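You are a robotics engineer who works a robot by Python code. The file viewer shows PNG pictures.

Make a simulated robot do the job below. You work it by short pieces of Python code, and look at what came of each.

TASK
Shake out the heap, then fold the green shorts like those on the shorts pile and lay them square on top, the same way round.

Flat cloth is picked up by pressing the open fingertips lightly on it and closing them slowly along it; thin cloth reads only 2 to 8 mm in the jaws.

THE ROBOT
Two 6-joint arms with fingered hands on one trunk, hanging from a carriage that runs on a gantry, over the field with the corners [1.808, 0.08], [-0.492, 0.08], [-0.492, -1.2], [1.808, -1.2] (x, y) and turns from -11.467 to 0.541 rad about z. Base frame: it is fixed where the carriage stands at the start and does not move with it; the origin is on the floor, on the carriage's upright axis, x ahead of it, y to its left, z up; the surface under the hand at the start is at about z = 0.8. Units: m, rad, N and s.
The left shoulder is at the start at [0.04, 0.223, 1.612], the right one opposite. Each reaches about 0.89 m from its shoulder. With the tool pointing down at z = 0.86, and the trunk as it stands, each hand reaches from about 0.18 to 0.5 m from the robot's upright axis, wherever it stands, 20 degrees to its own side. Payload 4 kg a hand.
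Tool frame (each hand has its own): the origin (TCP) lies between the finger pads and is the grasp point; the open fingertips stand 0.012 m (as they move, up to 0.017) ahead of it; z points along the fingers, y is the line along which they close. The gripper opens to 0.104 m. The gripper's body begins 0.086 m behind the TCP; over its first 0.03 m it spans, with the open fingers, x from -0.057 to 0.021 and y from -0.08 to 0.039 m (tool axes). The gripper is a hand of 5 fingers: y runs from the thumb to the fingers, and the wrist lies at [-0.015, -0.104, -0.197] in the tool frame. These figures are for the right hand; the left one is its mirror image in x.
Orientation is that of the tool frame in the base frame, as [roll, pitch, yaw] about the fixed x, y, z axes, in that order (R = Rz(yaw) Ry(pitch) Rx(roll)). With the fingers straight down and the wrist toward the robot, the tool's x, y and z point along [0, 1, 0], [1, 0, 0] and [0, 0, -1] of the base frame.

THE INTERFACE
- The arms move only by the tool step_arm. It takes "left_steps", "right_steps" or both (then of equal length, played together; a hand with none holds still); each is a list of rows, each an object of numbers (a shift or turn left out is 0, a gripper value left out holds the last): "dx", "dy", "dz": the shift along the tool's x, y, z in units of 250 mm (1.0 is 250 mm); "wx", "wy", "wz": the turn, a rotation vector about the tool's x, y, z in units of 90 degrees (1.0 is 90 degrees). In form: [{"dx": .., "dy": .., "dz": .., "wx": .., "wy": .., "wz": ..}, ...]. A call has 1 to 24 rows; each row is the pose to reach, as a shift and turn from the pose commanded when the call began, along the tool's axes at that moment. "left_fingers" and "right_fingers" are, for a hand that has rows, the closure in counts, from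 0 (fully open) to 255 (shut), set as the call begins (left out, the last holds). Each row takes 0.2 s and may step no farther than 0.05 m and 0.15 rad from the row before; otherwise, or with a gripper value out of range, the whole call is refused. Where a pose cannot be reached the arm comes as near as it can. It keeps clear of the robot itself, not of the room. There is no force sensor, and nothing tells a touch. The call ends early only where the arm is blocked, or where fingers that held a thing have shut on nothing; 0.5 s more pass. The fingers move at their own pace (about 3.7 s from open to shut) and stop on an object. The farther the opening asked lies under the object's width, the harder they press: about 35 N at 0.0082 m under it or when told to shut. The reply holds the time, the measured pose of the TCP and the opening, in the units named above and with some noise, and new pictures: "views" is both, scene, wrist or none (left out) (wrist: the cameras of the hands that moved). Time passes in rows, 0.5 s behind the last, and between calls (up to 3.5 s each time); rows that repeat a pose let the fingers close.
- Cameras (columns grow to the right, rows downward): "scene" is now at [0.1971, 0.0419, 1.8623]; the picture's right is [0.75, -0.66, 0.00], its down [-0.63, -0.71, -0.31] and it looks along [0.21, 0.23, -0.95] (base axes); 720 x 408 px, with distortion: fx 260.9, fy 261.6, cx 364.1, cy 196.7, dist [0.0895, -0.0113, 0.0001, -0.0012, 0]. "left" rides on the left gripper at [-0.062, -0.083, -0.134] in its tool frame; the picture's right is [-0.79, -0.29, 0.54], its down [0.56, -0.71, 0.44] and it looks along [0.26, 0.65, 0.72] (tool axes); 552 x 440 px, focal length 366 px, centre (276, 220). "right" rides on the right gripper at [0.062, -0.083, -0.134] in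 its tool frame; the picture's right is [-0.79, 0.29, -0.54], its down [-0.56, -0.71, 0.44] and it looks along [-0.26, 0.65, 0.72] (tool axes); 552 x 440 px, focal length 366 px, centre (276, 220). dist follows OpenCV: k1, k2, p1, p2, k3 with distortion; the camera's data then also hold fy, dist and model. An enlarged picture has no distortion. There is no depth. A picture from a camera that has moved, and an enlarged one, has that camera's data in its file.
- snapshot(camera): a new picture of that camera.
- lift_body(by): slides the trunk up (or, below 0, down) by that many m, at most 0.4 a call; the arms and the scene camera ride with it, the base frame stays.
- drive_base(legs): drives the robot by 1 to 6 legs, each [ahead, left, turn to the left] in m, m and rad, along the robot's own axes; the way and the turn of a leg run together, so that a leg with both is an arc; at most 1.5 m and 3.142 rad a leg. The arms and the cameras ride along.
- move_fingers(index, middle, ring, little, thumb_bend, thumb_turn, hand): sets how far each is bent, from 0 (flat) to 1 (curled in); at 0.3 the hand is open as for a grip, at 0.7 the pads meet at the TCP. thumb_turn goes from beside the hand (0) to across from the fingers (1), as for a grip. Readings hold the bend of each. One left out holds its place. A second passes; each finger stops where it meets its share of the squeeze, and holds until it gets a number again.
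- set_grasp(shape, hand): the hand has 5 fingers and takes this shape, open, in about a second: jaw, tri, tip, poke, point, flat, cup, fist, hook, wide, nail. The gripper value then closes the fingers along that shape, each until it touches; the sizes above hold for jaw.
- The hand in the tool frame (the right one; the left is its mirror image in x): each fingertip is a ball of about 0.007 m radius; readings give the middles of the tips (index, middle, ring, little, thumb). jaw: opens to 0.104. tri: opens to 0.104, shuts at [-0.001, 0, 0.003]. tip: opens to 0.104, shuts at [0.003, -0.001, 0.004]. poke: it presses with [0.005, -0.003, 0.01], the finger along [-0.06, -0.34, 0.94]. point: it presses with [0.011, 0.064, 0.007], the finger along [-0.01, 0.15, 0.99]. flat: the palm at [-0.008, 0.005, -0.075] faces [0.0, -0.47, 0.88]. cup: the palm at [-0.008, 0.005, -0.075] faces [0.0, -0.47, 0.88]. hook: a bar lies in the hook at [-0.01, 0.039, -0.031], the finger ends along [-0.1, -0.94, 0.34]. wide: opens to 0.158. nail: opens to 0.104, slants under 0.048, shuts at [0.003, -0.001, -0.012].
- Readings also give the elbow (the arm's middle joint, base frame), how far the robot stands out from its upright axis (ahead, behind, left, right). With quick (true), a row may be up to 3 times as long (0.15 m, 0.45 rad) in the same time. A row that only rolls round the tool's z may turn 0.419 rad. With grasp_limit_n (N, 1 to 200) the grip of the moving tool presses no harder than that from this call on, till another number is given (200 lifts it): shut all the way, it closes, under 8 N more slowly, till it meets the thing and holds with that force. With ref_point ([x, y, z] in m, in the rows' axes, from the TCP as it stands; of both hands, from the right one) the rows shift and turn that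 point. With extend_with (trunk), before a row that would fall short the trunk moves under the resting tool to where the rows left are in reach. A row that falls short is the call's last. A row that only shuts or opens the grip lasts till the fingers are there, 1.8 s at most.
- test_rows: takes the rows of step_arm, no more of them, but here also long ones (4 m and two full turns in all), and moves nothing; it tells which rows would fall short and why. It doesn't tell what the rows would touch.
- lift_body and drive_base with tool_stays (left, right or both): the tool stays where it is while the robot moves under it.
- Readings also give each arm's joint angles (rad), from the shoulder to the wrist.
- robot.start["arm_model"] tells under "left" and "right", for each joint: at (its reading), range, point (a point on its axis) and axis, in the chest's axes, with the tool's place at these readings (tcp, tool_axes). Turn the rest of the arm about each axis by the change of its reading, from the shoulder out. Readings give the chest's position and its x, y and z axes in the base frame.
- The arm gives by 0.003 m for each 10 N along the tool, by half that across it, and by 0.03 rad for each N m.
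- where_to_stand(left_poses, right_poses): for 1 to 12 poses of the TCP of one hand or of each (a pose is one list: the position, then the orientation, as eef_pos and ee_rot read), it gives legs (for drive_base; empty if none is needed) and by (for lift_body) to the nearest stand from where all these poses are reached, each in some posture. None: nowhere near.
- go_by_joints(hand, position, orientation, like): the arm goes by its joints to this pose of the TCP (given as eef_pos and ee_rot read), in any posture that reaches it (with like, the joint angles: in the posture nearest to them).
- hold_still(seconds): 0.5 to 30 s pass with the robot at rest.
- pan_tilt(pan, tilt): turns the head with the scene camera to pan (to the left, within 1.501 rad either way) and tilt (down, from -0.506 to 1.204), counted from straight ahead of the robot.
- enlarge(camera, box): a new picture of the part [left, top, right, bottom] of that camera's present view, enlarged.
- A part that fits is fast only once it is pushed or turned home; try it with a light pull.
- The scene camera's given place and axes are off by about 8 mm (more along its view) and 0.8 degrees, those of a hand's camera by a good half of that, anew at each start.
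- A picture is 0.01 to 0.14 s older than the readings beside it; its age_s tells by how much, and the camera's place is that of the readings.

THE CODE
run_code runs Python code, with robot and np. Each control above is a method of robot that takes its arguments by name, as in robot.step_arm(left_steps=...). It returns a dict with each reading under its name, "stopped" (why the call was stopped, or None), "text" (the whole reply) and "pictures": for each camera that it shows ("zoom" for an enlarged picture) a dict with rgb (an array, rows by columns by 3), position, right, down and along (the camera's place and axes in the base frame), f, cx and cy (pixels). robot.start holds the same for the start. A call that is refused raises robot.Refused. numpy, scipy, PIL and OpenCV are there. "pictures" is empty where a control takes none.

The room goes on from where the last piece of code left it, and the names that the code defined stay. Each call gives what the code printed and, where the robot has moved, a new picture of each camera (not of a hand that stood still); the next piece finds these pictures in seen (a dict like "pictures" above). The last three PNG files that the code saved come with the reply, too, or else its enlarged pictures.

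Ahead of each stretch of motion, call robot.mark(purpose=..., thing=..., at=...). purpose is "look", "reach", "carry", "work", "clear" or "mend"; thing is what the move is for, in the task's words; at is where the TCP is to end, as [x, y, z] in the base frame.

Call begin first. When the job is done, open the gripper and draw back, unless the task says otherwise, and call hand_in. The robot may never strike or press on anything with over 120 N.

Request:
begin()

```text
The code runs in /workdir/runs/start0.
time_s: 0.0
left_eef_pos: [0.4106, 0.3477, 1.0913]
left_ee_rot: [3.14, 0.0, 1.571]
left_grip_width: 0.1035
left_shape: jaw
left_bend: [0.3, 0.3, 0.3, 0.3, 0.3, 0.98]
left_fingertips: [[-0.0113, 0.0577, 0.0028], [0.0098, 0.0593, 0.0051], [0.0308, 0.0593, -0.0004], [0.055, 0.0541, -0.0173], [0.0007, -0.0594, 0.0017]]
left_joint angles: [-0.241, 0.293, 0.0, 1.916, 0.216, -1.018, 0.115]
left_elbow: [-0.009, 0.323, 1.285]
right_eef_pos: [0.6205, -0.0584, 1.0136]
right_ee_rot: [3.14, 0.01, 1.564]
right_grip_width: 0.1037
right_shape: jaw
right_bend: [0.3, 0.3, 0.3, 0.3, 0.3, 0.98]
right_fingertips: [[0.0109, 0.0572, 0.0034], [-0.0092, 0.059, 0.004], [-0.0307, 0.0593, 0.0003], [-0.0551, 0.0555, -0.0182], [-0.0002, -0.0592, 0.002]]
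right_joint angles: [0.539, -0.155, 0.0, 0.733, 2.861, 0.644, -2.932]
right_elbow: [0.241, -0.17, 1.336]
trunk travel left (down, up): [-0.785, 0.015]
robot x, y, heading: [0.0034, 0.0022, -0.001]
stands out: [0.7, 0.09, 0.41, 0.29]
chest position: [0.0, 0.0, 1.6124]
chest axes: [[1.0, 0.0, 0.0], [0.0, 1.0, 0.0], [0.0, 0.0, 1.0]]
head pan, tilt: [0.846, 1.253]
at 0 s; pictures: scene, right, left
```

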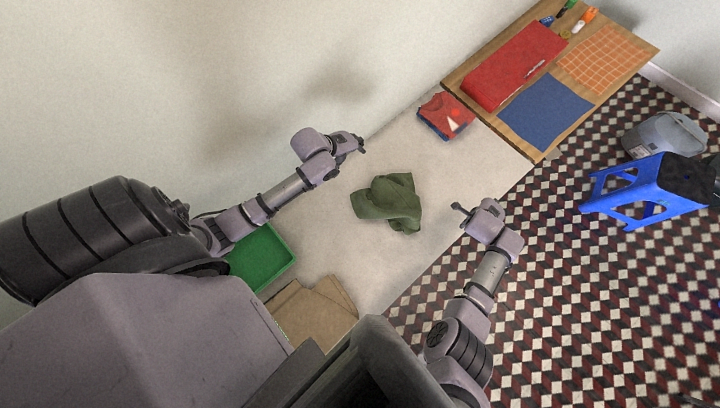

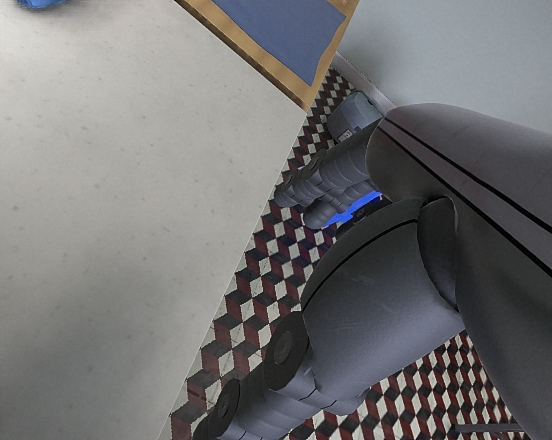

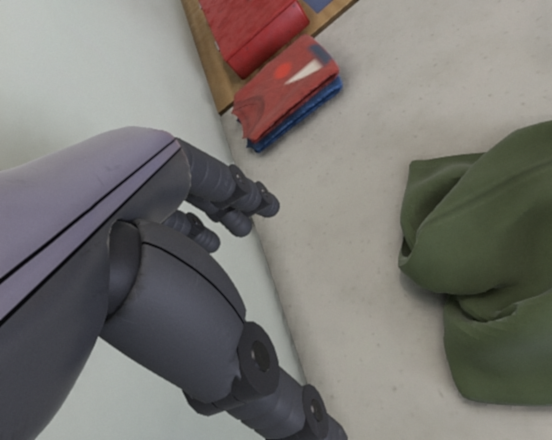

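```python
print(robot.start.keys())
print(robot.start['arm_model'])
for k,v in robot.start['pictures'].items():
    print(k,{a:b for a,b in v.items() if a!='rgb'})
r=robot.enlarge(camera='scene',box=[220,220,400,370])
print(r['text'])
print({a:b for a,b in r['pictures']['zoom'].items() if a!='rgb'})
r=robot.enlarge(camera='scene',box=[330,150,450,250])
r=robot.enlarge(camera='scene',box=[390,70,500,160])
```

```text
dict_keys(['stopped', 'text', 'time_s', 'left_eef_pos', 'left_ee_rot', 'left_grip_width', 'left_shape', 'left_bend', 'left_fingertips', 'left_joint angles', 'left_elbow', 'right_eef_pos', 'right_ee_rot', 'right_grip_width', 'right_shape', 'right_bend', 'right_fingertips', 'right_joint angles', 'right_elbow', 'trunk travel left (down, up)', 'robot x, y, heading', 'stands out', 'chest position', 'chest axes', 'head pan, tilt', 'pictures', 'arm_model'])
{'left': {'at': [-0.24138, 0.29356, 0.0, 1.91585, 0.21642, -1.017, 0.11502], 'range': [[-1.15192, 2.96706], [-0.40143, 2.56563], [0.0, 0.0], [0.03491, 2.51327], [-2.86234, 2.86234], [-2.00713, 2.00713], [-3.00197, 3.00197]], 'point': [[0.04, 0.1523, 0.0], [0.04, 0.223, 0.0], [0.0164, 0.2529, -0.0959], [-0.0094, 0.3226, -0.3271], [0.092, 0.3211, -0.3472], [0.3059, 0.3627, -0.324], [0.3391, 0.3627, -0.3679]], 'axis': [[0.0, -1.0, 0.0], [0.971, 0.0, -0.2391], [0.0, 0.0, 0.0], [-0.0692, -0.9572, -0.2809], [-0.9912, 0.0979, -0.0895], [-0.0918, -0.9934, -0.0692], [-0.6026, 0.0001, 0.798]], 'slides': [False, False, False, False, False, False, False], 'tcp': [0.4106, 0.3477, -0.5212], 'tool_axes': [[0.0002, 1.0, 0.0001], [1.0, -0.0002, 0.001], [0.001, 0.0001, -1.0]]}, 'right': {'at': [0.53948, -0.15464, 0.0, 0.73391, 2.86007, 0.64333, -2.9318], 'range': [[-1.15192, 2.96706], [-0.40143, 2.56563], [0.0, 0.0], [0.03491, 2.51327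], [-2.86234, 2.86234], [-2.00713, 2.00713], [-3.00197, 3.00197]], 'point': [[0.04, -0.1524, 0.0], [0.04, -0.223, 0.0], [0.0924, -0.2071, -0.0875], [0.2406, -0.17, -0.2762], [0.3257, -0.1556, -0.3331], [0.5156, -0.0704, -0.4017], [0.5488, -0.0711, -0.4455]], 'axis': [[0.0, -1.0, 0.0], [-0.858, 0.0, -0.5136], [0.0, 0.0, 0.0], [0.0791, -0.9881, -0.1321], [0.9515, 0.1144, -0.2856], [-0.1586, 0.9778, -0.1367], [0.6032, -0.0137, -0.7974]], 'slides': [False, False, False, False, False, False, False], 'tcp': [0.6205, -0.0584, -0.5989], 'tool_axes': [[0.0077, 0.9999, -0.0113], [1.0, -0.0077, 0.0019], [0.0018, -0.0113, -0.9999]]}}
scene {'position': array([0.1971, 0.0419, 1.8623]), 'right': array([ 0.7489, -0.6627,  0.    ]), 'down': array([-0.6294, -0.7113, -0.3131]), 'along': array([ 0.2075,  0.2345, -0.9497]), 'f': 260.9, 'cx': 364.1, 'cy': 196.7, 'fy': 261.6, 'dist': array([ 0.0895, -0.0113,  0.0001, -0.0012,  0.    ]), 'model': 'radial', 'age_s': 0.014}
right {'position': array([0.537 , 0.0055, 1.1466]), 'right': array([ 0.2825, -0.7846,  0.5518]), 'down': array([-0.7094, -0.5581, -0.4304]), 'along': array([ 0.6456, -0.2699, -0.7143]), 'f': 366.3, 'cx': 276.0, 'cy': 220.0, 'age_s': 0.038}
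left {'position': array([0.327 , 0.2861, 1.2252]), 'right': array([-0.2881, -0.7886, -0.5432]), 'down': array([-0.7061,  0.5582, -0.4359]), 'along': array([ 0.6469,  0.2579, -0.7176]), 'f': 366.3, 'cx': 276.0, 'cy': 220.0, 'age_s': 0.04}
2.85 times; it has an f, cx and cy of its own
{'position': array([0.1971, 0.0419, 1.8623]), 'right': array([ 0.7489, -0.6627,  0.    ]), 'down': array([-0.6294, -0.7113, -0.3131]), 'along': array([ 0.2075,  0.2345, -0.9497]), 'f': 744.3, 'cx': 508.9, 'cy': -64.7, 'age_s': 0.014}
at 0 s; pictures: 002_zoom.png, 003_zoom.png, 004_zoom.png
```

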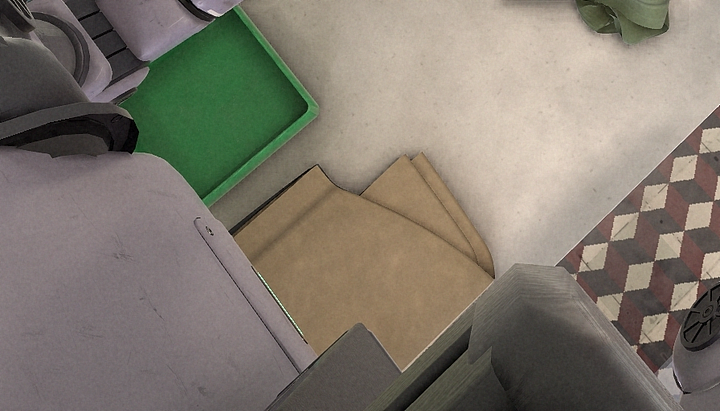

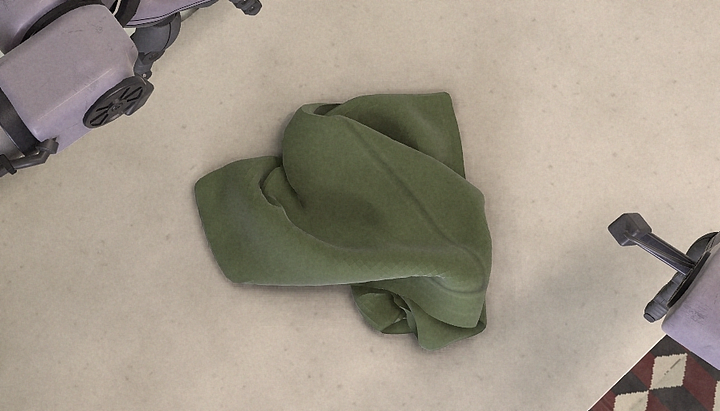

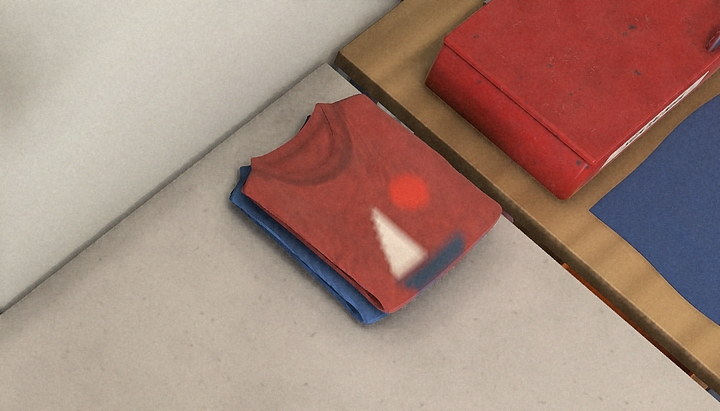

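```python
import cv2
from PIL import Image, ImageDraw
from scipy.spatial.transform import Rotation as Rot
def proj(p,P):
    P=np.asarray(P,float); d=P-p['position']
    x=d@p['right']; y=d@p['down']; z=d@p['along']
    z=np.where(z<1e-3,np.nan,z)
    x=x/z;y=y/z
    if p.get('dist') is not None:
        k1,k2,p1,p2,k3=p['dist']; r2=x*x+y*y
        rad=1+k1*r2+k2*r2*r2+k3*r2**3
        rad=np.where(r2>4.5,np.nan,rad)
        x,y=x*rad+2*p1*x*y+p2*(r2+2*x*x), y*rad+p1*(r2+2*y*y)+2*p2*x*y
    return np.stack([p['f']*x+p['cx'],p.get('fy',p['f'])*y+p['cy']],-1)
def ray(p,u,v):
    x=(u-p['cx'])/p['f'];y=(v-p['cy'])/p.get('fy',p['f'])
    if p.get('dist') is not None:
        K=np.array([[p['f'],0,p['cx']],[0,p.get('fy',p['f']),p['cy']],[0,0,1.]])
        x,y=cv2.undistortPoints(np.array([[[u,v]]],float),K,np.array(p['dist']))[0,0]
    d=p['along']+x*p['right']+y*p['down'];return d/np.linalg.norm(d)
def hit(p,u,v,z=0.8):
    d=ray(p,u,v);return p['position']+d*(z-p['position'][2])/d[2]
def tri(obs):
    A=np.zeros((3,3));b=np.zeros(3)
    for p,u,v in obs:
        d=ray(p,u,v);M=np.eye(3)-np.outer(d,d);A+=M;b+=M@p['position']
    X=np.linalg.solve(A,b)
    return X,[np.round(proj(p,X)-[u,v],1) for p,u,v in obs]
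def ortho(p,x0,x1,y0,y1,z=0.8,res=0.001,name=None,grid=0.1):
    xs=np.arange(x0,x1,res);ys=np.arange(y1,y0,-res)
    X,Y=np.meshgrid(xs,ys);uv=proj(p,np.stack([X,Y,np.full_like(X,z)],-1))
    uv=np.nan_to_num(uv,nan=-10).astype(np.float32)
    im=cv2.remap(np.ascontiguousarray(p['rgb']),uv[...,0],uv[...,1],cv2.INTER_CUBIC)
    if name:
        I=Image.fromarray(im);D=ImageDraw.Draw(I,'RGBA')
        if grid:
            for x in np.arange(np.ceil(x0/grid)*grid,x1,grid):
                u=(x-x0)/res;D.line([u,0,u,I.size[1]],fill=(255,255,0,70));D.text((u+2,2),'%.2f'%x,fill=(255,0,0,255))
            for y in np.arange(np.ceil(y0/grid)*grid,y1,grid):
                v=(y1-y)/res;D.line([0,v,I.size[0],v],fill=(255,255,0,70));D.text((2,v+2),'%.2f'%y,fill=(255,0,0,255))
        I.save(name)
    return im
S0=robot.start['pictures']
ortho(S0['scene'],-0.5,1.3,-0.3,0.9,res=0.0016,name='o.png')
ortho(S0['left'],0.2,1.2,-0.1,0.8,res=0.0012,name='o2.png')
import inspect
print([m for m in dir(robot) if not m.startswith('_')])
```

```text
['Refused', 'start']
at 0 s; pictures: o.png, o2.png
```

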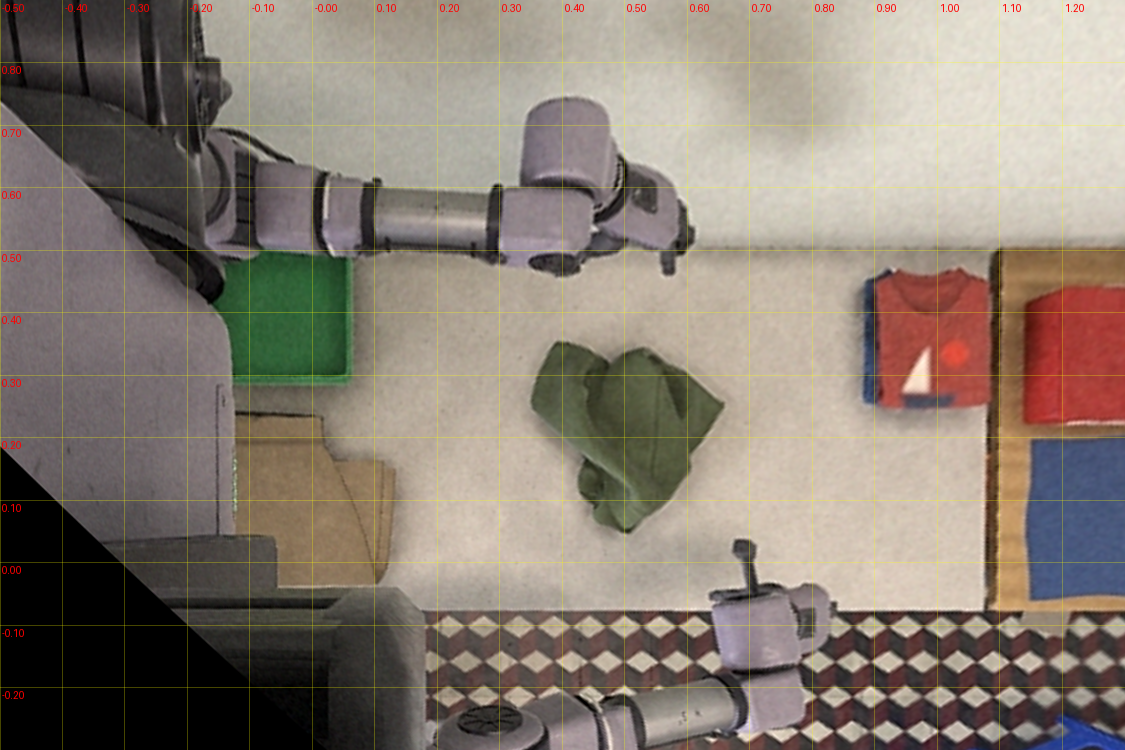

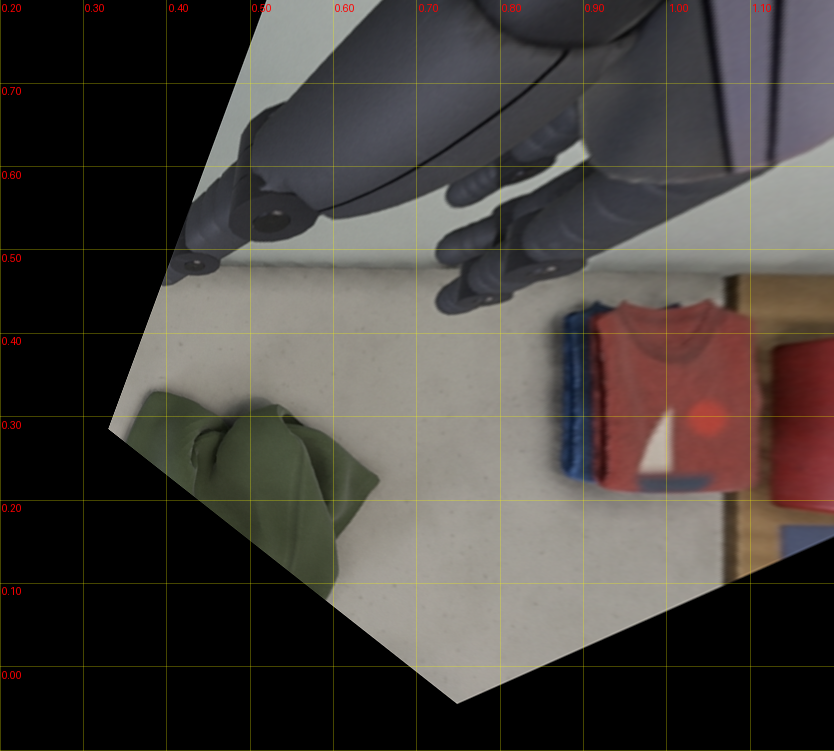

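```python
robot.mark(purpose='look',thing='free way to the front of the table',at=[0.6205,-0.0584,1.0136])
r=robot.pan_tilt(pan=-1.5,tilt=0.75)
print(r['text'])
```

```text
time_s: 2.6
left_eef_pos: [0.4106, 0.3477, 1.0913]
left_ee_rot: [3.14, 0.0, 1.571]
left_grip_width: 0.1035
left_shape: jaw
left_bend: [0.3, 0.3, 0.3, 0.3, 0.3, 0.98]
left_fingertips: [[-0.0113, 0.0577, 0.0028], [0.0098, 0.0593, 0.0051], [0.0308, 0.0593, -0.0004], [0.055, 0.0541, -0.0173], [0.0007, -0.0594, 0.0017]]
left_joint angles: [-0.241, 0.293, 0.0, 1.916, 0.216, -1.018, 0.115]
left_elbow: [-0.009, 0.323, 1.285]
right_eef_pos: [0.6205, -0.0584, 1.0136]
right_ee_rot: [3.14, 0.012, 1.564]
right_grip_width: 0.1037
right_shape: jaw
right_bend: [0.3, 0.3, 0.3, 0.3, 0.3, 0.98]
right_fingertips: [[0.0109, 0.0572, 0.0034], [-0.0092, 0.059, 0.004], [-0.0307, 0.0593, 0.0003], [-0.0551, 0.0555, -0.0182], [-0.0002, -0.0592, 0.002]]
right_joint angles: [0.539, -0.155, 0.0, 0.733, 2.861, 0.644, -2.932]
right_elbow: [0.241, -0.17, 1.336]
trunk travel left (down, up): [-0.785, 0.015]
robot x, y, heading: [0.0034, 0.0022, -0.001]
stands out: [0.7, 0.09, 0.41, 0.29]
chest position: [0.0, 0.0, 1.6124]
chest axes: [[1.0, 0.0, 0.0], [0.0, 1.0, 0.0], [0.0, 0.0, 1.0]]
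head pan, tilt: [-1.499, 0.75]
at 3 s; pictures: scene
```

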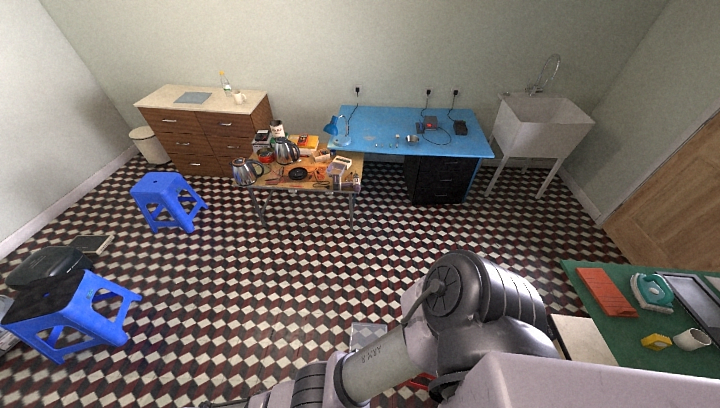

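```python
p=seen['scene']
ortho(p,-1.5,1.8,-2.2,0.2,z=0.8,res=0.003,name='o.png',grid=0.25)
AM=robot.start['arm_model']
def fk_chest(side,q):
    m=AM[side];R=np.eye(3);t=np.zeros(3);pts=[]
    for i in range(7):
        ax=np.array(m['axis'][i]);pt=np.array(m['point'][i])
        pts.append(R@pt+t)
        if np.linalg.norm(ax)<.5: continue
        Ri=Rot.from_rotvec(ax/np.linalg.norm(ax)*(q[i]-m['at'][i])).as_matrix()
        t=t+R@(pt-Ri@pt);R=R@Ri
    return R@np.array(m['tcp'])+t, R@np.array(m['tool_axes']).T, np.array(pts)
for s in ['left','right']:
    print(fk_chest(s,AM[s]['at'])[:2])
    print(fk_chest(s,[0]*7))
```

```text
(array([ 0.4106,  0.3477, -0.5212]), array([[ 2.e-04,  1.e+00,  1.e-03],
       [ 1.e+00, -2.e-04,  1.e-04],
       [ 1.e-04,  1.e-03, -1.e+00]]))
(array([ 0.00476783,  0.2705486 , -0.87349133]), array([[ 9.70557940e-05,  7.98642287e-01, -6.01806893e-01],
       [ 1.00000002e+00, -2.20909747e-05,  1.32025078e-04],
       [ 9.19263086e-05, -6.01806894e-01, -7.98642258e-01]]), array([[ 0.04      ,  0.1523    ,  0.        ],
       [ 0.04      ,  0.223     ,  0.        ],
       [ 0.04000814,  0.22304317, -0.10318807],
       [ 0.07022222,  0.22301638, -0.34415338],
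       [ 0.03995458,  0.22294683, -0.44300723],
       [ 0.04004582,  0.28551919, -0.65302319],
       [ 0.04008549,  0.28553099, -0.70806361]]))
(array([ 0.6205, -0.0584, -0.5989]), array([[ 0.0077,  1.    ,  0.0018],
       [ 0.9999, -0.0077, -0.0113],
       [-0.0113,  0.0019, -0.9999]]))
(array([ 0.00457093, -0.27063795, -0.87337898]), array([[ 1.19420687e-04,  7.98508447e-01, -6.02006328e-01],
       [ 9.99993484e-01, -6.43074661e-05,  1.54388112e-04],
       [ 8.59606292e-05, -6.02035843e-01, -7.98448055e-01]]), array([[ 0.04      , -0.1524    ,  0.        ],
       [ 0.04      , -0.223     ,  0.        ],
       [ 0.04000996, -0.22299872, -0.10322219],
       [ 0.07022845, -0.22300328, -0.34412504],
       [ 0.04001812, -0.22302885, -0.44299018],
       [ 0.04004325, -0.28560237, -0.65301771],
       [ 0.03996531, -0.28564073, -0.70798281]]))
at 3 s; pictures: o.png
```

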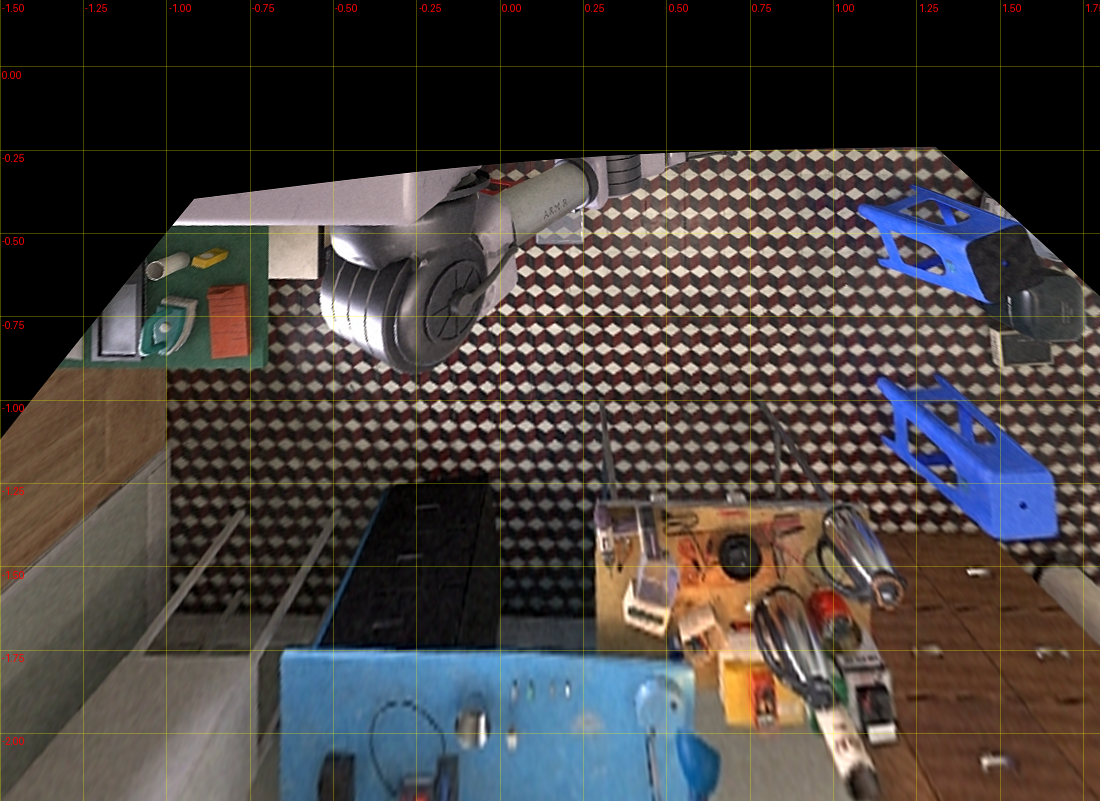

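```python
def st(r):
    global RR; RR=r
    for k in ['stopped','time_s','left_eef_pos','left_ee_rot','left_grip_width','right_eef_pos','right_ee_rot','right_grip_width','left_joint angles','right_joint angles','robot x, y, heading','chest position','head pan, tilt']:
        print(k,r.get(k),end='; ')
    print()
robot.mark(purpose='reach',thing='the heap: drive round to face the table',at=[0.41,0.27,1.0136])
r=robot.drive_base(legs=[[0.55,0,-1.571],[0,0,-1.571]])
st(r)
```

```text
stopped None; time_s 10.6; left_eef_pos [-0.0919, -0.6716, 1.0913]; left_ee_rot [3.142, 0.0, -1.628]; left_grip_width 0.1037; right_eef_pos [-0.2783, -0.2541, 1.0135]; right_ee_rot [3.14, 0.011, -1.635]; right_grip_width 0.1037; left_joint angles [-0.241, 0.293, 0.0, 1.916, 0.215, -1.018, 0.115]; right_joint angles [0.539, -0.154, 0.0, 0.733, 2.862, 0.642, -2.932]; robot x, y, heading [0.3392, -0.3514, 3.087]; chest position [0.3379, -0.3479, 1.6125]; head pan, tilt [-1.499, 0.75];
at 11 s; pictures: scene, right, left
```

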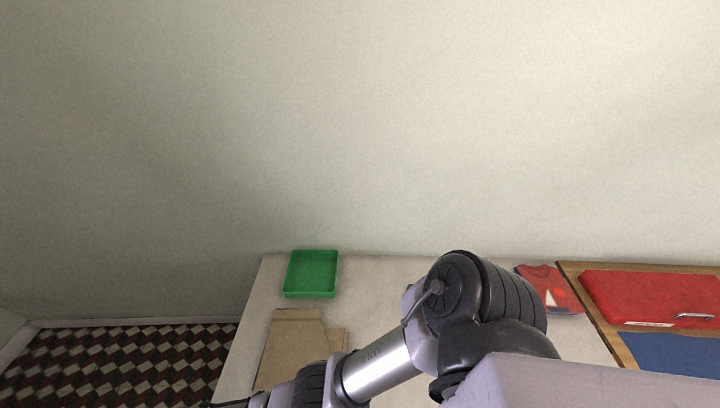

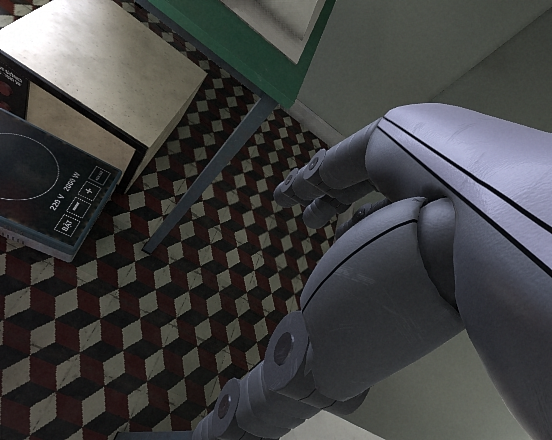

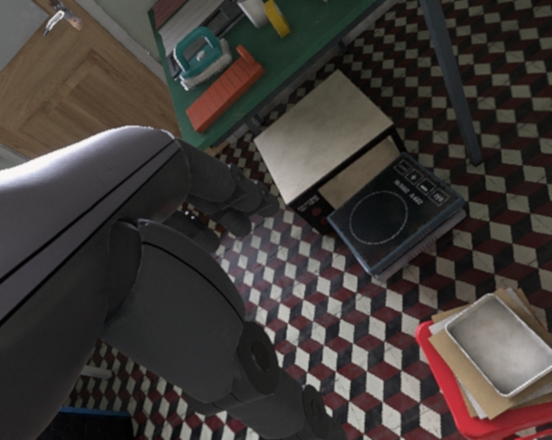

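```python
r=robot.drive_base(legs=[[0,0,-1.2]])
robot.mark(purpose='look',thing='shorts pile',at=r['right_eef_pos'])
r=robot.pan_tilt(pan=0.0,tilt=1.2)
st(r)
```

```text
stopped None; time_s 16.1; left_eef_pos [-0.1126, -0.0539, 1.0913]; left_ee_rot [3.14, 0.0, -2.852]; left_grip_width 0.1037; right_eef_pos [0.2166, 0.2633, 1.0135]; right_ee_rot [3.14, 0.012, -2.859]; right_grip_width 0.1037; left_joint angles [-0.241, 0.293, 0.0, 1.916, 0.216, -1.018, 0.115]; right_joint angles [0.539, -0.155, 0.0, 0.733, 2.861, 0.644, -2.932]; robot x, y, heading [0.338, -0.3499, 1.854]; chest position [0.3379, -0.348, 1.6125]; head pan, tilt [0.0, 1.199];
at 16 s; pictures: scene, right, left
```

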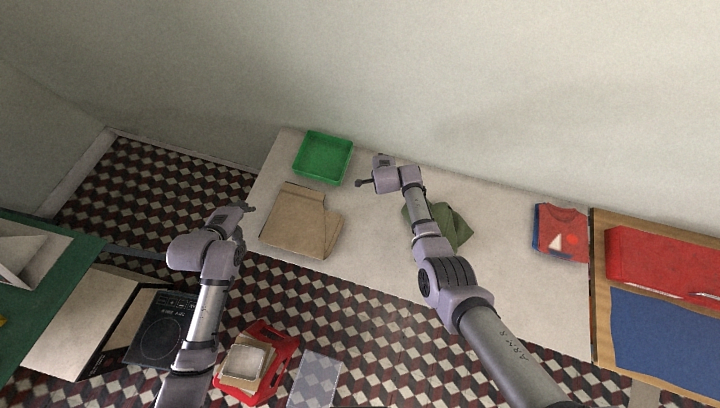

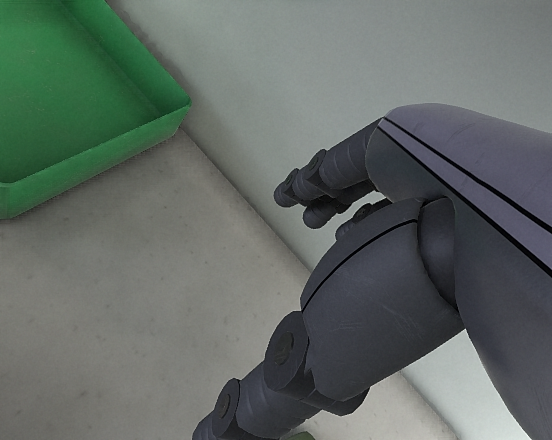

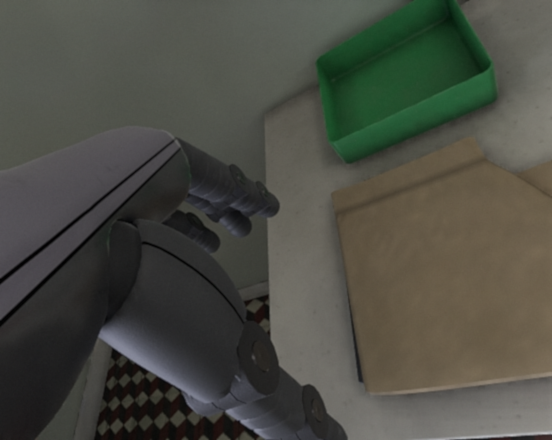

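```python
S1=dict(seen)
r=robot.enlarge(camera='scene',box=[245,170,365,270]);Z1=r['pictures']['zoom']
Image.fromarray(Z1['rgb']).resize((Z1['rgb'].shape[1]*2,Z1['rgb'].shape[0]*2),Image.LANCZOS).save('z.png')
ortho(Z1,-0.3,0.2,-0.12,0.32,z=0.82,res=0.0005,name='o.png',grid=0.05)
r=robot.enlarge(camera='left',box=[310,110,552,420]);Z1l=r['pictures']['zoom']
Image.fromarray(np.clip(Z1l['rgb']*1.6,0,255).astype(np.uint8)).resize((Z1l['rgb'].shape[1]*2,Z1l['rgb'].shape[0]*2),Image.LANCZOS).save('z2.png')
```

```text
at 16 s; pictures: z.png, o.png, z2.png
```

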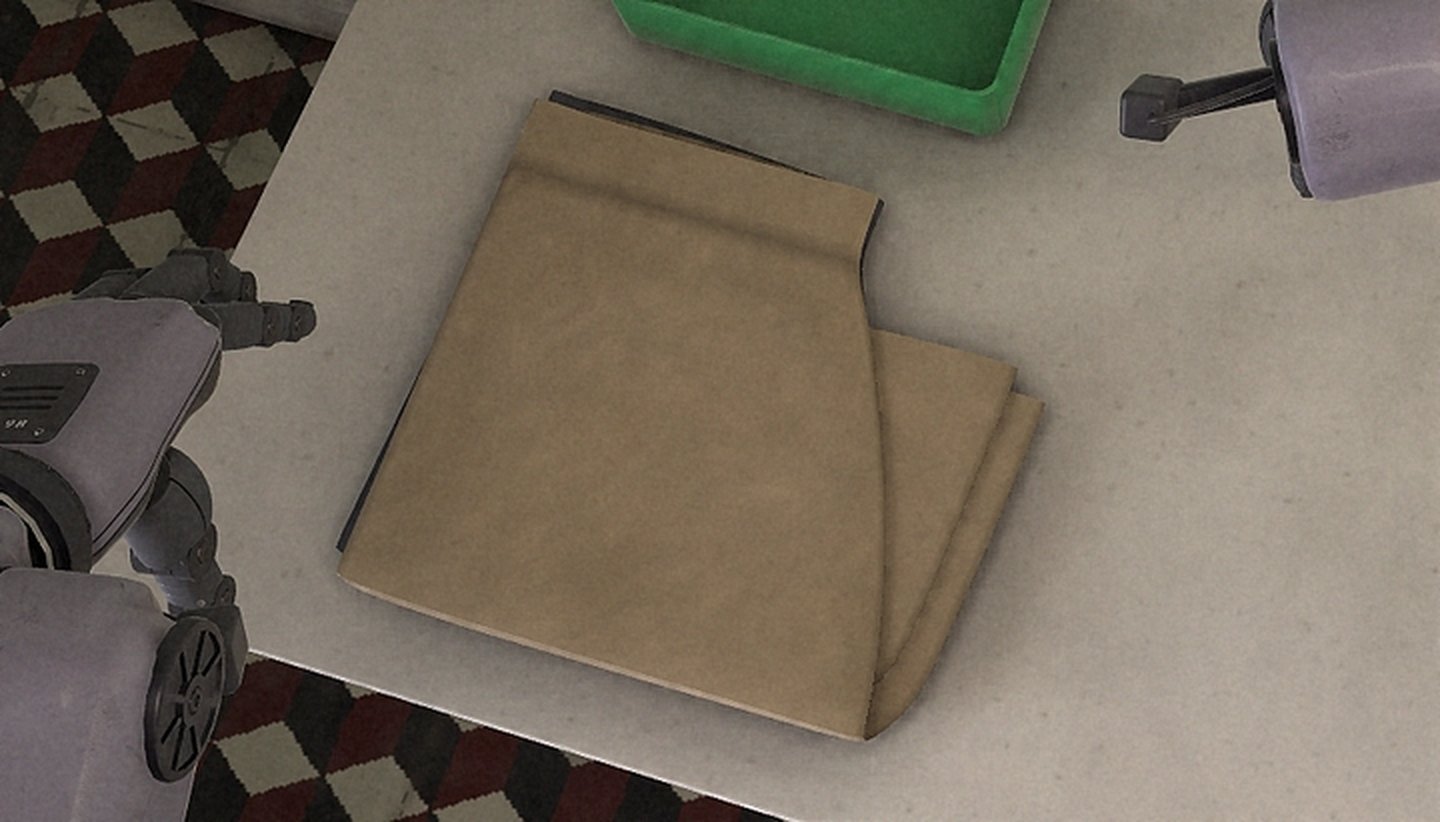

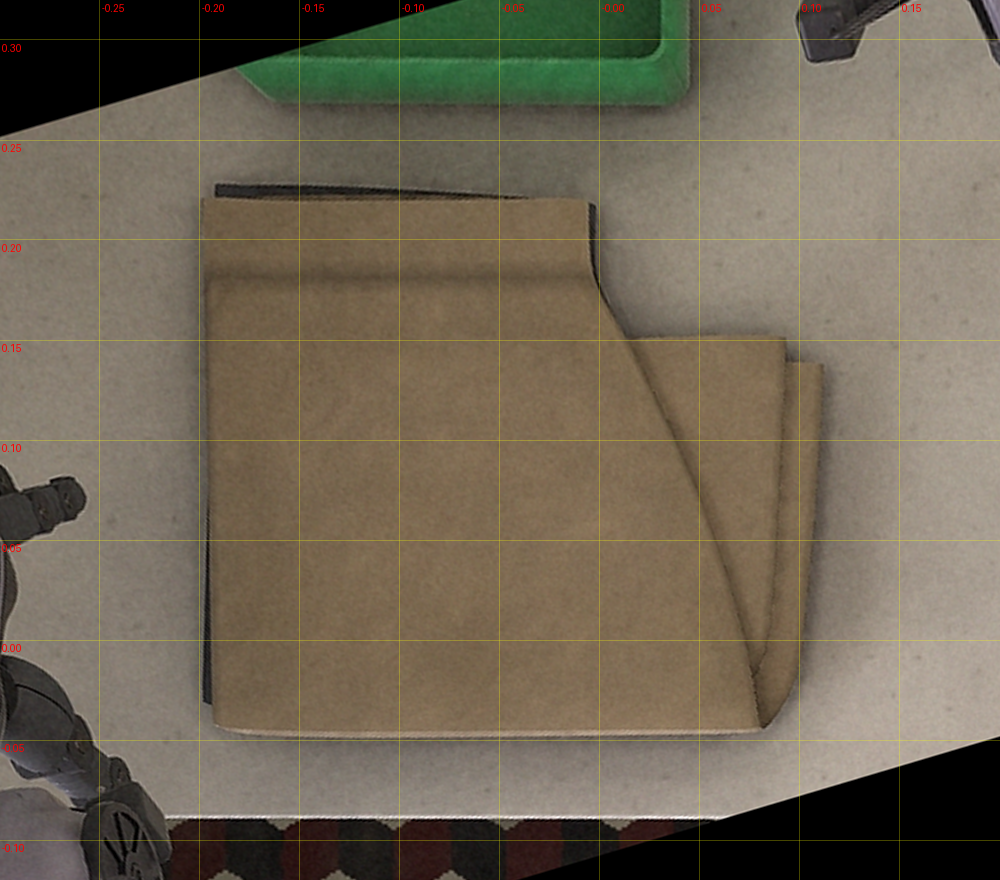

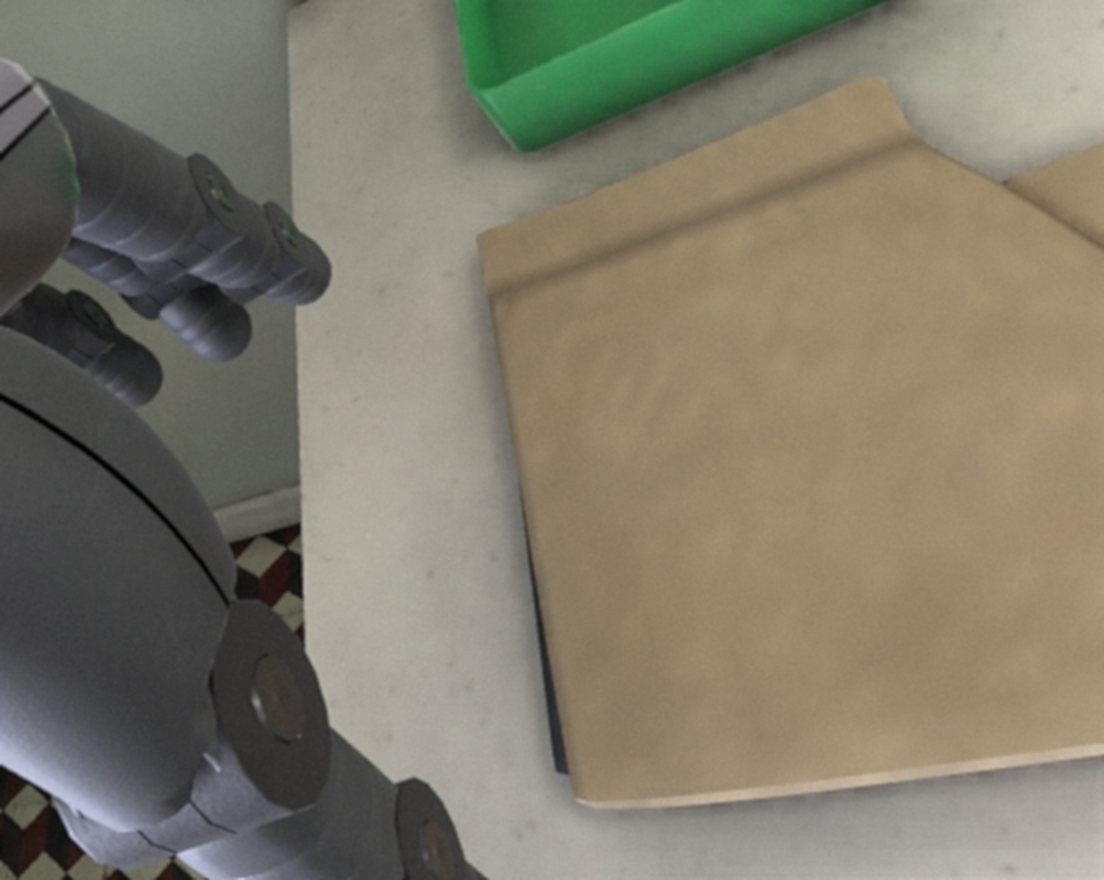

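```python
import os
print(os.listdir('.'))
im=Image.open('003_zoom.png');print(im.info)
im.crop((180,70,520,370)).resize((1360,1200),Image.LANCZOS).point(lambda v:min(255,int(v*1.5))).save('z.png')
# triangulate pile corners: scene zoom (2x coords) & left zoom (2x coords)
for nm,a,b in [('waist L',(536,98),(478,235)),('waist R',(879,198),(882,76)),('fold L',(338,572),(578,800)),('band seam L',(510,168),(492,298))]:
    print(nm,tri([(Z1,a[0]/2,a[1]/2),(Z1l,b[0]/2,b[1]/2)]))
print({a:b for a,b in Z1.items() if a!='rgb'})
```

```text
['now.json', '.link', '.new', '.mark', '.shown', 'z.png', 'printed.txt', 'o2.png', 'pics', 'z2.png', 'o.png']
Traceback (most recent call last):
  File "code8", line 3, in <module>
    im=Image.open('003_zoom.png');print(im.info)
FileNotFoundError: [Errno 2] No such file or directory: '003_zoom.png'
at 16 s; pictures: none, as the robot has not moved
```

```python
print(sorted(os.listdir('pics')))
im=Image.open('pics/003_zoom.png');print(im.info)
im.crop((180,70,520,370)).resize((1360,1200),Image.LANCZOS).point(lambda v:min(255,int(v*1.5))).save('z.png')
for nm,a,b in [('waist L',(536,98),(478,235)),('waist R',(879,198),(882,76)),('fold L',(338,572),(578,800)),('band seam L',(510,168),(492,298))]:
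    print(nm,tri([(Z1,a[0]/2,a[1]/2),(Z1l,b[0]/2,b[1]/2)]))
print({a:b for a,b in Z1.items() if a!='rgb'})
```

```text
['000_left.json', '000_left.png', '000_right.json', '000_right.png', '000_scene.json', '000_scene.png', '001_left.json', '001_left.png', '001_right.json', '001_right.png', '001_scene.json', '001_scene.png', '002_zoom.json', '002_zoom.png', '003_zoom.json', '003_zoom.png', '004_zoom.json', '004_zoom.png', '005_scene.json', '005_scene.png', '006_left.json', '006_left.png', '006_right.json', '006_right.png', '006_scene.json', '006_scene.png', '007_scene.json', '007_scene.png', '008_left.json', '008_left.png', '008_right.json', '008_right.png', '008_scene.json', '008_scene.png', '009_scene.json', '009_scene.png', '010_scene.json', '010_scene.png', '011_left.json', '011_left.png', '011_right.json', '011_right.png', '011_scene.json', '011_scene.png', '012_zoom.json', '012_zoom.png', '013_zoom.json', '013_zoom.png']
{}
waist L (array([-0.19789651,  0.22523308,  0.79673371]), [array([8.5, 5.6]), array([-9.9, -0.4])])
waist R (array([0.00456174, 0.20974058, 0.82043636]), [array([ 6. , 10.1]), array([-14.1,  -4.9])])
fold L (array([-0.17171155, -0.05510052,  0.85022685]), [array([ 1.8, 12.7]), array([-11.6, -15.4])])
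band seam L (array([-0.19553432,  0.183152  ,  0.7968552 ]), [array([8.2, 5.6]), array([-10. ,  -0.7])])
{'position': array([ 0.2749, -0.1365,  1.8655]), 'right': array([0.9585, 0.285 , 0.    ]), 'down': array([ 0.2655, -0.893 , -0.3634]), 'along': array([-0.1036,  0.3483, -0.9316]), 'f': 1082.3, 'cx': 600.2, 'cy': 110.2, 'age_s': 0.019}
at 16 s; pictures: z.png
```

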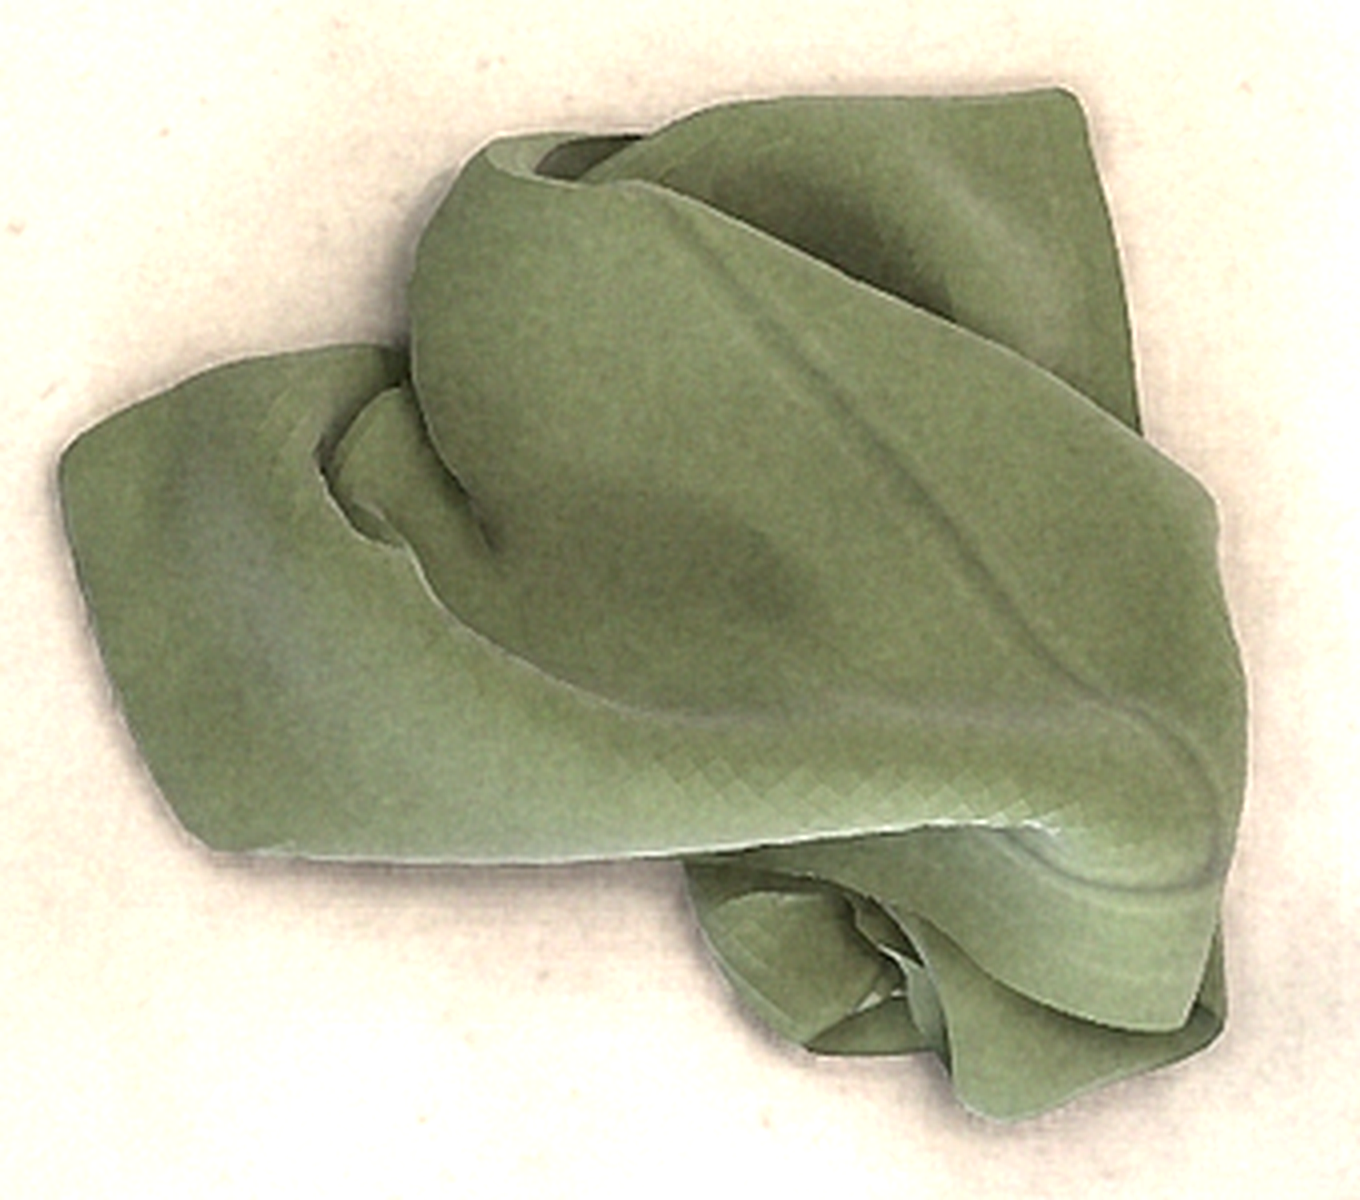

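```python
JI=[0,1,3,4,5,6]
def fkJ(side,q):
    m=AM[side];R=np.eye(3);t=np.zeros(3);pts=[];axs=[]
    for i in JI:
        ax=AX[side][i];pt=PT[side][i]
        pts.append(R@pt+t);axs.append(R@ax)
        a=q[i]-m['at'][i];K=KK[side][i]
        Ri=np.eye(3)+np.sin(a)*K+(1-np.cos(a))*K@K
        t=t+R@(pt-Ri@pt);R=R@Ri
    p=R@np.array(m['tcp'])+t;Rt=R@TA[side]
    pts=np.array(pts);axs=np.array(axs)
    J=np.vstack([np.cross(axs,p-pts).T,axs.T])
    return p,Rt,J,pts
AX={s:[np.array(a)/max(np.linalg.norm(a),1e-9) for a in AM[s]['axis']] for s in AM}
PT={s:[np.array(a) for a in AM[s]['point']] for s in AM}
KK={s:[np.array([[0,-a[2],a[1]],[a[2],0,-a[0]],[-a[1],a[0],0]]) for a in AX[s]] for s in AM}
TA={s:Rot.from_matrix(np.array(AM[s]['tool_axes']).T).as_matrix() for s in AM}
LIM=np.array(AM['left']['range'])
def logR(R):
    return cv2.Rodrigues(R)[0].ravel()
def ik_c(side,p,R,q0,it=40):
    q=np.array(q0,float)
    for k in range(it):
        pp,RRt,J,_=fkJ(side,q)
        e=np.r_[p-pp,0.3*logR(R@RRt.T)];J=J.copy();J[3:]*=0.3
        n=np.linalg.norm(e)
        if n<2e-4:break
        dq=J.T@np.linalg.solve(J@J.T+(1e-5+0.02*n*n)*np.eye(6),e)
        m=np.abs(dq).max()
        if m>0.4:dq*=0.4/m
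        q[JI]+=dq;q=np.clip(q,LIM[:,0],LIM[:,1])
    return q,n
def Rz(a):return Rot.from_euler('z',a).as_matrix()
def Rx(a):return Rot.from_euler('x',a).as_matrix()
def Ry(a):return Rot.from_euler('y',a).as_matrix()
def ik(side,p,R,stand,q0,it=40):
    # stand=(x,y,zchest,heading)
    Rc=Rz(stand[3]);return ik_c(side,Rc.T@(np.array(p)-np.array(stand[:3])),Rc.T@R,q0,it)
rng=np.random.default_rng(0)
def ik_all(side,p,R,stand,n=30):
    out=[]
    for k in range(n):
        q0=rng.uniform(LIM[:,0],LIM[:,1]);q0[0]=rng.uniform(-1,1.5);q0[1]=rng.uniform(-.3,1.3)
        q,e=ik(side,p,R,stand,q0,60)
        if e<1e-3 and not any(np.abs(q-o).max()<0.05 for o in out):out.append(q)
    return out
RD=np.array([[-1,0,0],[0,1,0],[0,0,-1.]]).T  # fingers down, wrist toward -y
def ori(yaw=0,pitch=0,roll=0):
    # yaw about z (deg), pitch: fingers tip toward own +y (away from wrist), roll: about own horizontal y
    return Rz(np.radians(yaw))@Rx(np.radians(pitch))@Ry(np.radians(roll))@RD
np.set_printoptions(precision=3,suppress=True,linewidth=200)
qL=RR['left_joint angles'];qR=RR['right_joint angles']
qRm=[-0.241,0.293,0,1.916,-0.216,-1.018,-0.115]
for zc in [1.61,1.5,1.4]:
  stand=(0.49,-0.33,zc,np.pi/2)
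  for z in [0.815,1.05,1.3]:
    print('zc',zc,'z',z)
    for y in [0.4,0.3,0.2,0.1,0.0,-0.1]:
        row=''
        for x in [0.3,0.4,0.5,0.6,0.7,0.8]:
            q,e=ik('right',[x,y,z],ori(),stand,qRm)
            row+=('%5.2f'%q[5] if e<1e-3 else '   --')+' '
        print('  y',y,row)
print(ik_all('right',[0.68,0.0,1.08],ori(),(0.49,-0.33,1.61,np.pi/2)))
```

```text
zc 1.61 z 0.815
  y 0.4    --    --    --    --    --    -- 
  y 0.3    --    --    --    --    --    -- 
  y 0.2    --    --    --    --    --    -- 
  y 0.1    --    --    --    --  0.08    -- 
  y 0.0    --    -- -0.40 -0.11    -- -0.14 
  y -0.1    --    -- -0.32    --    -- -0.10 
zc 1.61 z 1.05
  y 0.4    --    --    --    --    --    -- 
  y 0.3    --    --    -- -0.72 -0.78 -0.79 
  y 0.2    --    --    -- -0.85 -0.92 -0.93 
  y 0.1    --    --    --    -- -0.95 -0.95 
  y 0.0    --    --    --    -- -0.88 -0.87 
  y -0.1    --    --    --    -- -0.74 -0.68 
zc 1.61 z 1.3
  y 0.4    --    --    -- -1.22 -1.28 -1.28 
  y 0.3    --    --    --    -- -1.53 -1.54 
  y 0.2    --    --    --    -- -1.69 -1.70 
  y 0.1    --    --    --    -- -1.77 -1.76 
  y 0.0    --    --    --    --    --    -- 
  y -0.1    --    --    --    --    --    -- 
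zc 1.5 z 0.815
  y 0.4    --    --    --    --    --    -- 
  y 0.3    --    --    --    --    --    -- 
  y 0.2    --    -- -0.31 -0.36 -0.44 -0.47 
  y 0.1    --    --    -- -0.45 -0.52 -0.55 
  y 0.0    --    --    -- -0.39 -0.49 -0.50 
  y -0.1    --    --    --    -- -0.37 -0.38 
zc 1.5 z 1.05
  y 0.4    --    --    -- -0.78 -0.86 -0.85 
  y 0.3    --    --    -- -1.08 -1.15 -1.16 
  y 0.2    --    --    --    -- -1.27 -1.28 
  y 0.1    --    --    --    -- -1.30 -1.29 
  y 0.0    --    --    --    -- -1.24 -1.19 
  y -0.1    --    --    --    --    -- -0.93 
zc 1.5 z 1.3
  y 0.4    --    --    -- -1.45 -1.51 -1.50 
  y 0.3    --    --    --    -- -1.78 -1.80 
  y 0.2    --    --    --    -- -1.99    -- 
  y 0.1    --    --    --    --    --    -- 
  y 0.0    --    --    --    --    --    -- 
  y -0.1    --    --    --    --    --    -- 
zc 1.4 z 0.815
  y 0.4    --    --    --    --    --    -- 
  y 0.3    --    -- -0.47 -0.61 -0.68 -0.69 
  y 0.2    --    --    -- -0.77 -0.84 -0.85 
  y 0.1    --    --    --    -- -0.87 -0.87 
  y 0.0    --    --    --    -- -0.81 -0.80 
  y -0.1    --    --    --    -- -0.67 -0.62 
zc 1.4 z 1.05
  y 0.4    --    --    -- -1.12 -1.18 -1.18 
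  y 0.3    --    --    -- -1.35 -1.43 -1.44 
  y 0.2    --    --    --    -- -1.57 -1.58 
  y 0.1    --    --    --    -- -1.64 -1.62 
  y 0.0    --    --    --    --    --    -- 
  y -0.1    --    --    --    --    --    -- 
zc 1.4 z 1.3
  y 0.4    --    --    -- -1.60 -1.65 -1.64 
  y 0.3    --    --    --    -- -1.97 -1.98 
  y 0.2    --    --    --    --    --    -- 
  y 0.1    --    --    --    --    --    -- 
  y 0.0    --    --    --    --    --    -- 
  y -0.1    --    --    --    --    --    -- 
[array([-0.443, -0.362,  0.   ,  2.066, -0.202, -0.959, -0.207])]
at 16 s; pictures: none, as the robot has not moved
```

```python
import time
t0=time.time()
def yawrange(side,p,stand,pitch=0):
    s=1 if side=='right' else -1
    seed=[0.2,0.4,0,1.5,0.6*s,-0.7,0.6*s]
    ok=[]
    for yw in range(-60,181,15):
        best=None
        for sd in [seed,[0.2,0.4,0,1.5,-0.6*s,-0.7,-0.6*s],[0.2,0.4,0,1.5,1.5*s,-0.9,1.5*s],[0.2,0.4,0,1.5,-1.5*s,-0.9,-1.5*s]]:
            q,e=ik(side,p,ori(s*yw,pitch),stand,sd,25)
            if e<1e-3 and q[5]<0: best=q;break
        ok.append('#' if best is not None else '.')
    return ''.join(ok)
for zc,z in [(1.45,0.815),(1.61,1.3)]:
    stand=(0.0,0,zc,np.pi/2)
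    print('zc',zc,'z',z,' yaw -60..180 step 15; x=-0.1,0,0.1,0.2,0.3')
    for y in [0.7,0.6,0.5,0.4,0.3,0.2]:
        print(y,' '.join(yawrange('right',[x,y,z],stand) for x in [-0.1,0,0.1,0.2,0.3]))
print(time.time()-t0)
for yw in [0,30,60,90]:
    print(yw,ik_all('right',[0.1,0.45,0.815],ori(yw),(0,0,1.45,np.pi/2)))
```

```text
zc 1.45 z 0.815  yaw -60..180 step 15; x=-0.1,0,0.1,0.2,0.3
0.7 ................. ................. ................. ................. .................
0.6 ................. ................. ...#####......... .######.......... .######..........
0.5 ................. .......####...... ###########...... ###########...... ##########.......
0.4 ................. .........######.. .....############ ################. ################.
0.3 ................. ................. ......########### ################. ################.
0.2 ................. ................. .......########.. .###############. ###############..
zc 1.61 z 1.3  yaw -60..180 step 15; x=-0.1,0,0.1,0.2,0.3
0.7 ................. .......##........ ...#######....... ##########....... #########........
0.6 ................. .........####.... ......#####...... ###########...... ###########......
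0.5 ................. ................. .......##........ ....#####........ ##########.......
0.4 ................. ................. ................. .....####........ ###########......
0.3 ................. ................. ................. ................. ...........##....
0.2 ................. ................. ................. ................. .................
11.355568170547485
0 [array([-0.048, -0.376,  0.   ,  1.278, -0.514, -0.612,  0.186])]
30 [array([ 0.   , -0.273,  0.   ,  1.385,  0.1  , -0.837, -0.648]), array([ 0.007, -0.004,  0.   ,  1.263, -2.687,  0.746,  2.363])]
60 [array([ 0.122, -0.171,  0.   ,  1.313,  0.424, -1.131, -1.178]), array([ 0.14 ,  0.044,  0.   ,  1.065, -2.407,  0.982,  1.744])]
90 [array([ 0.302, -0.134,  0.   ,  1.089,  0.526, -1.393, -1.627]), array([ 0.328,  0.05 ,  0.   ,  0.805, -2.402,  1.248,  1.268])]
at 16 s; pictures: none, as the robot has not moved
```

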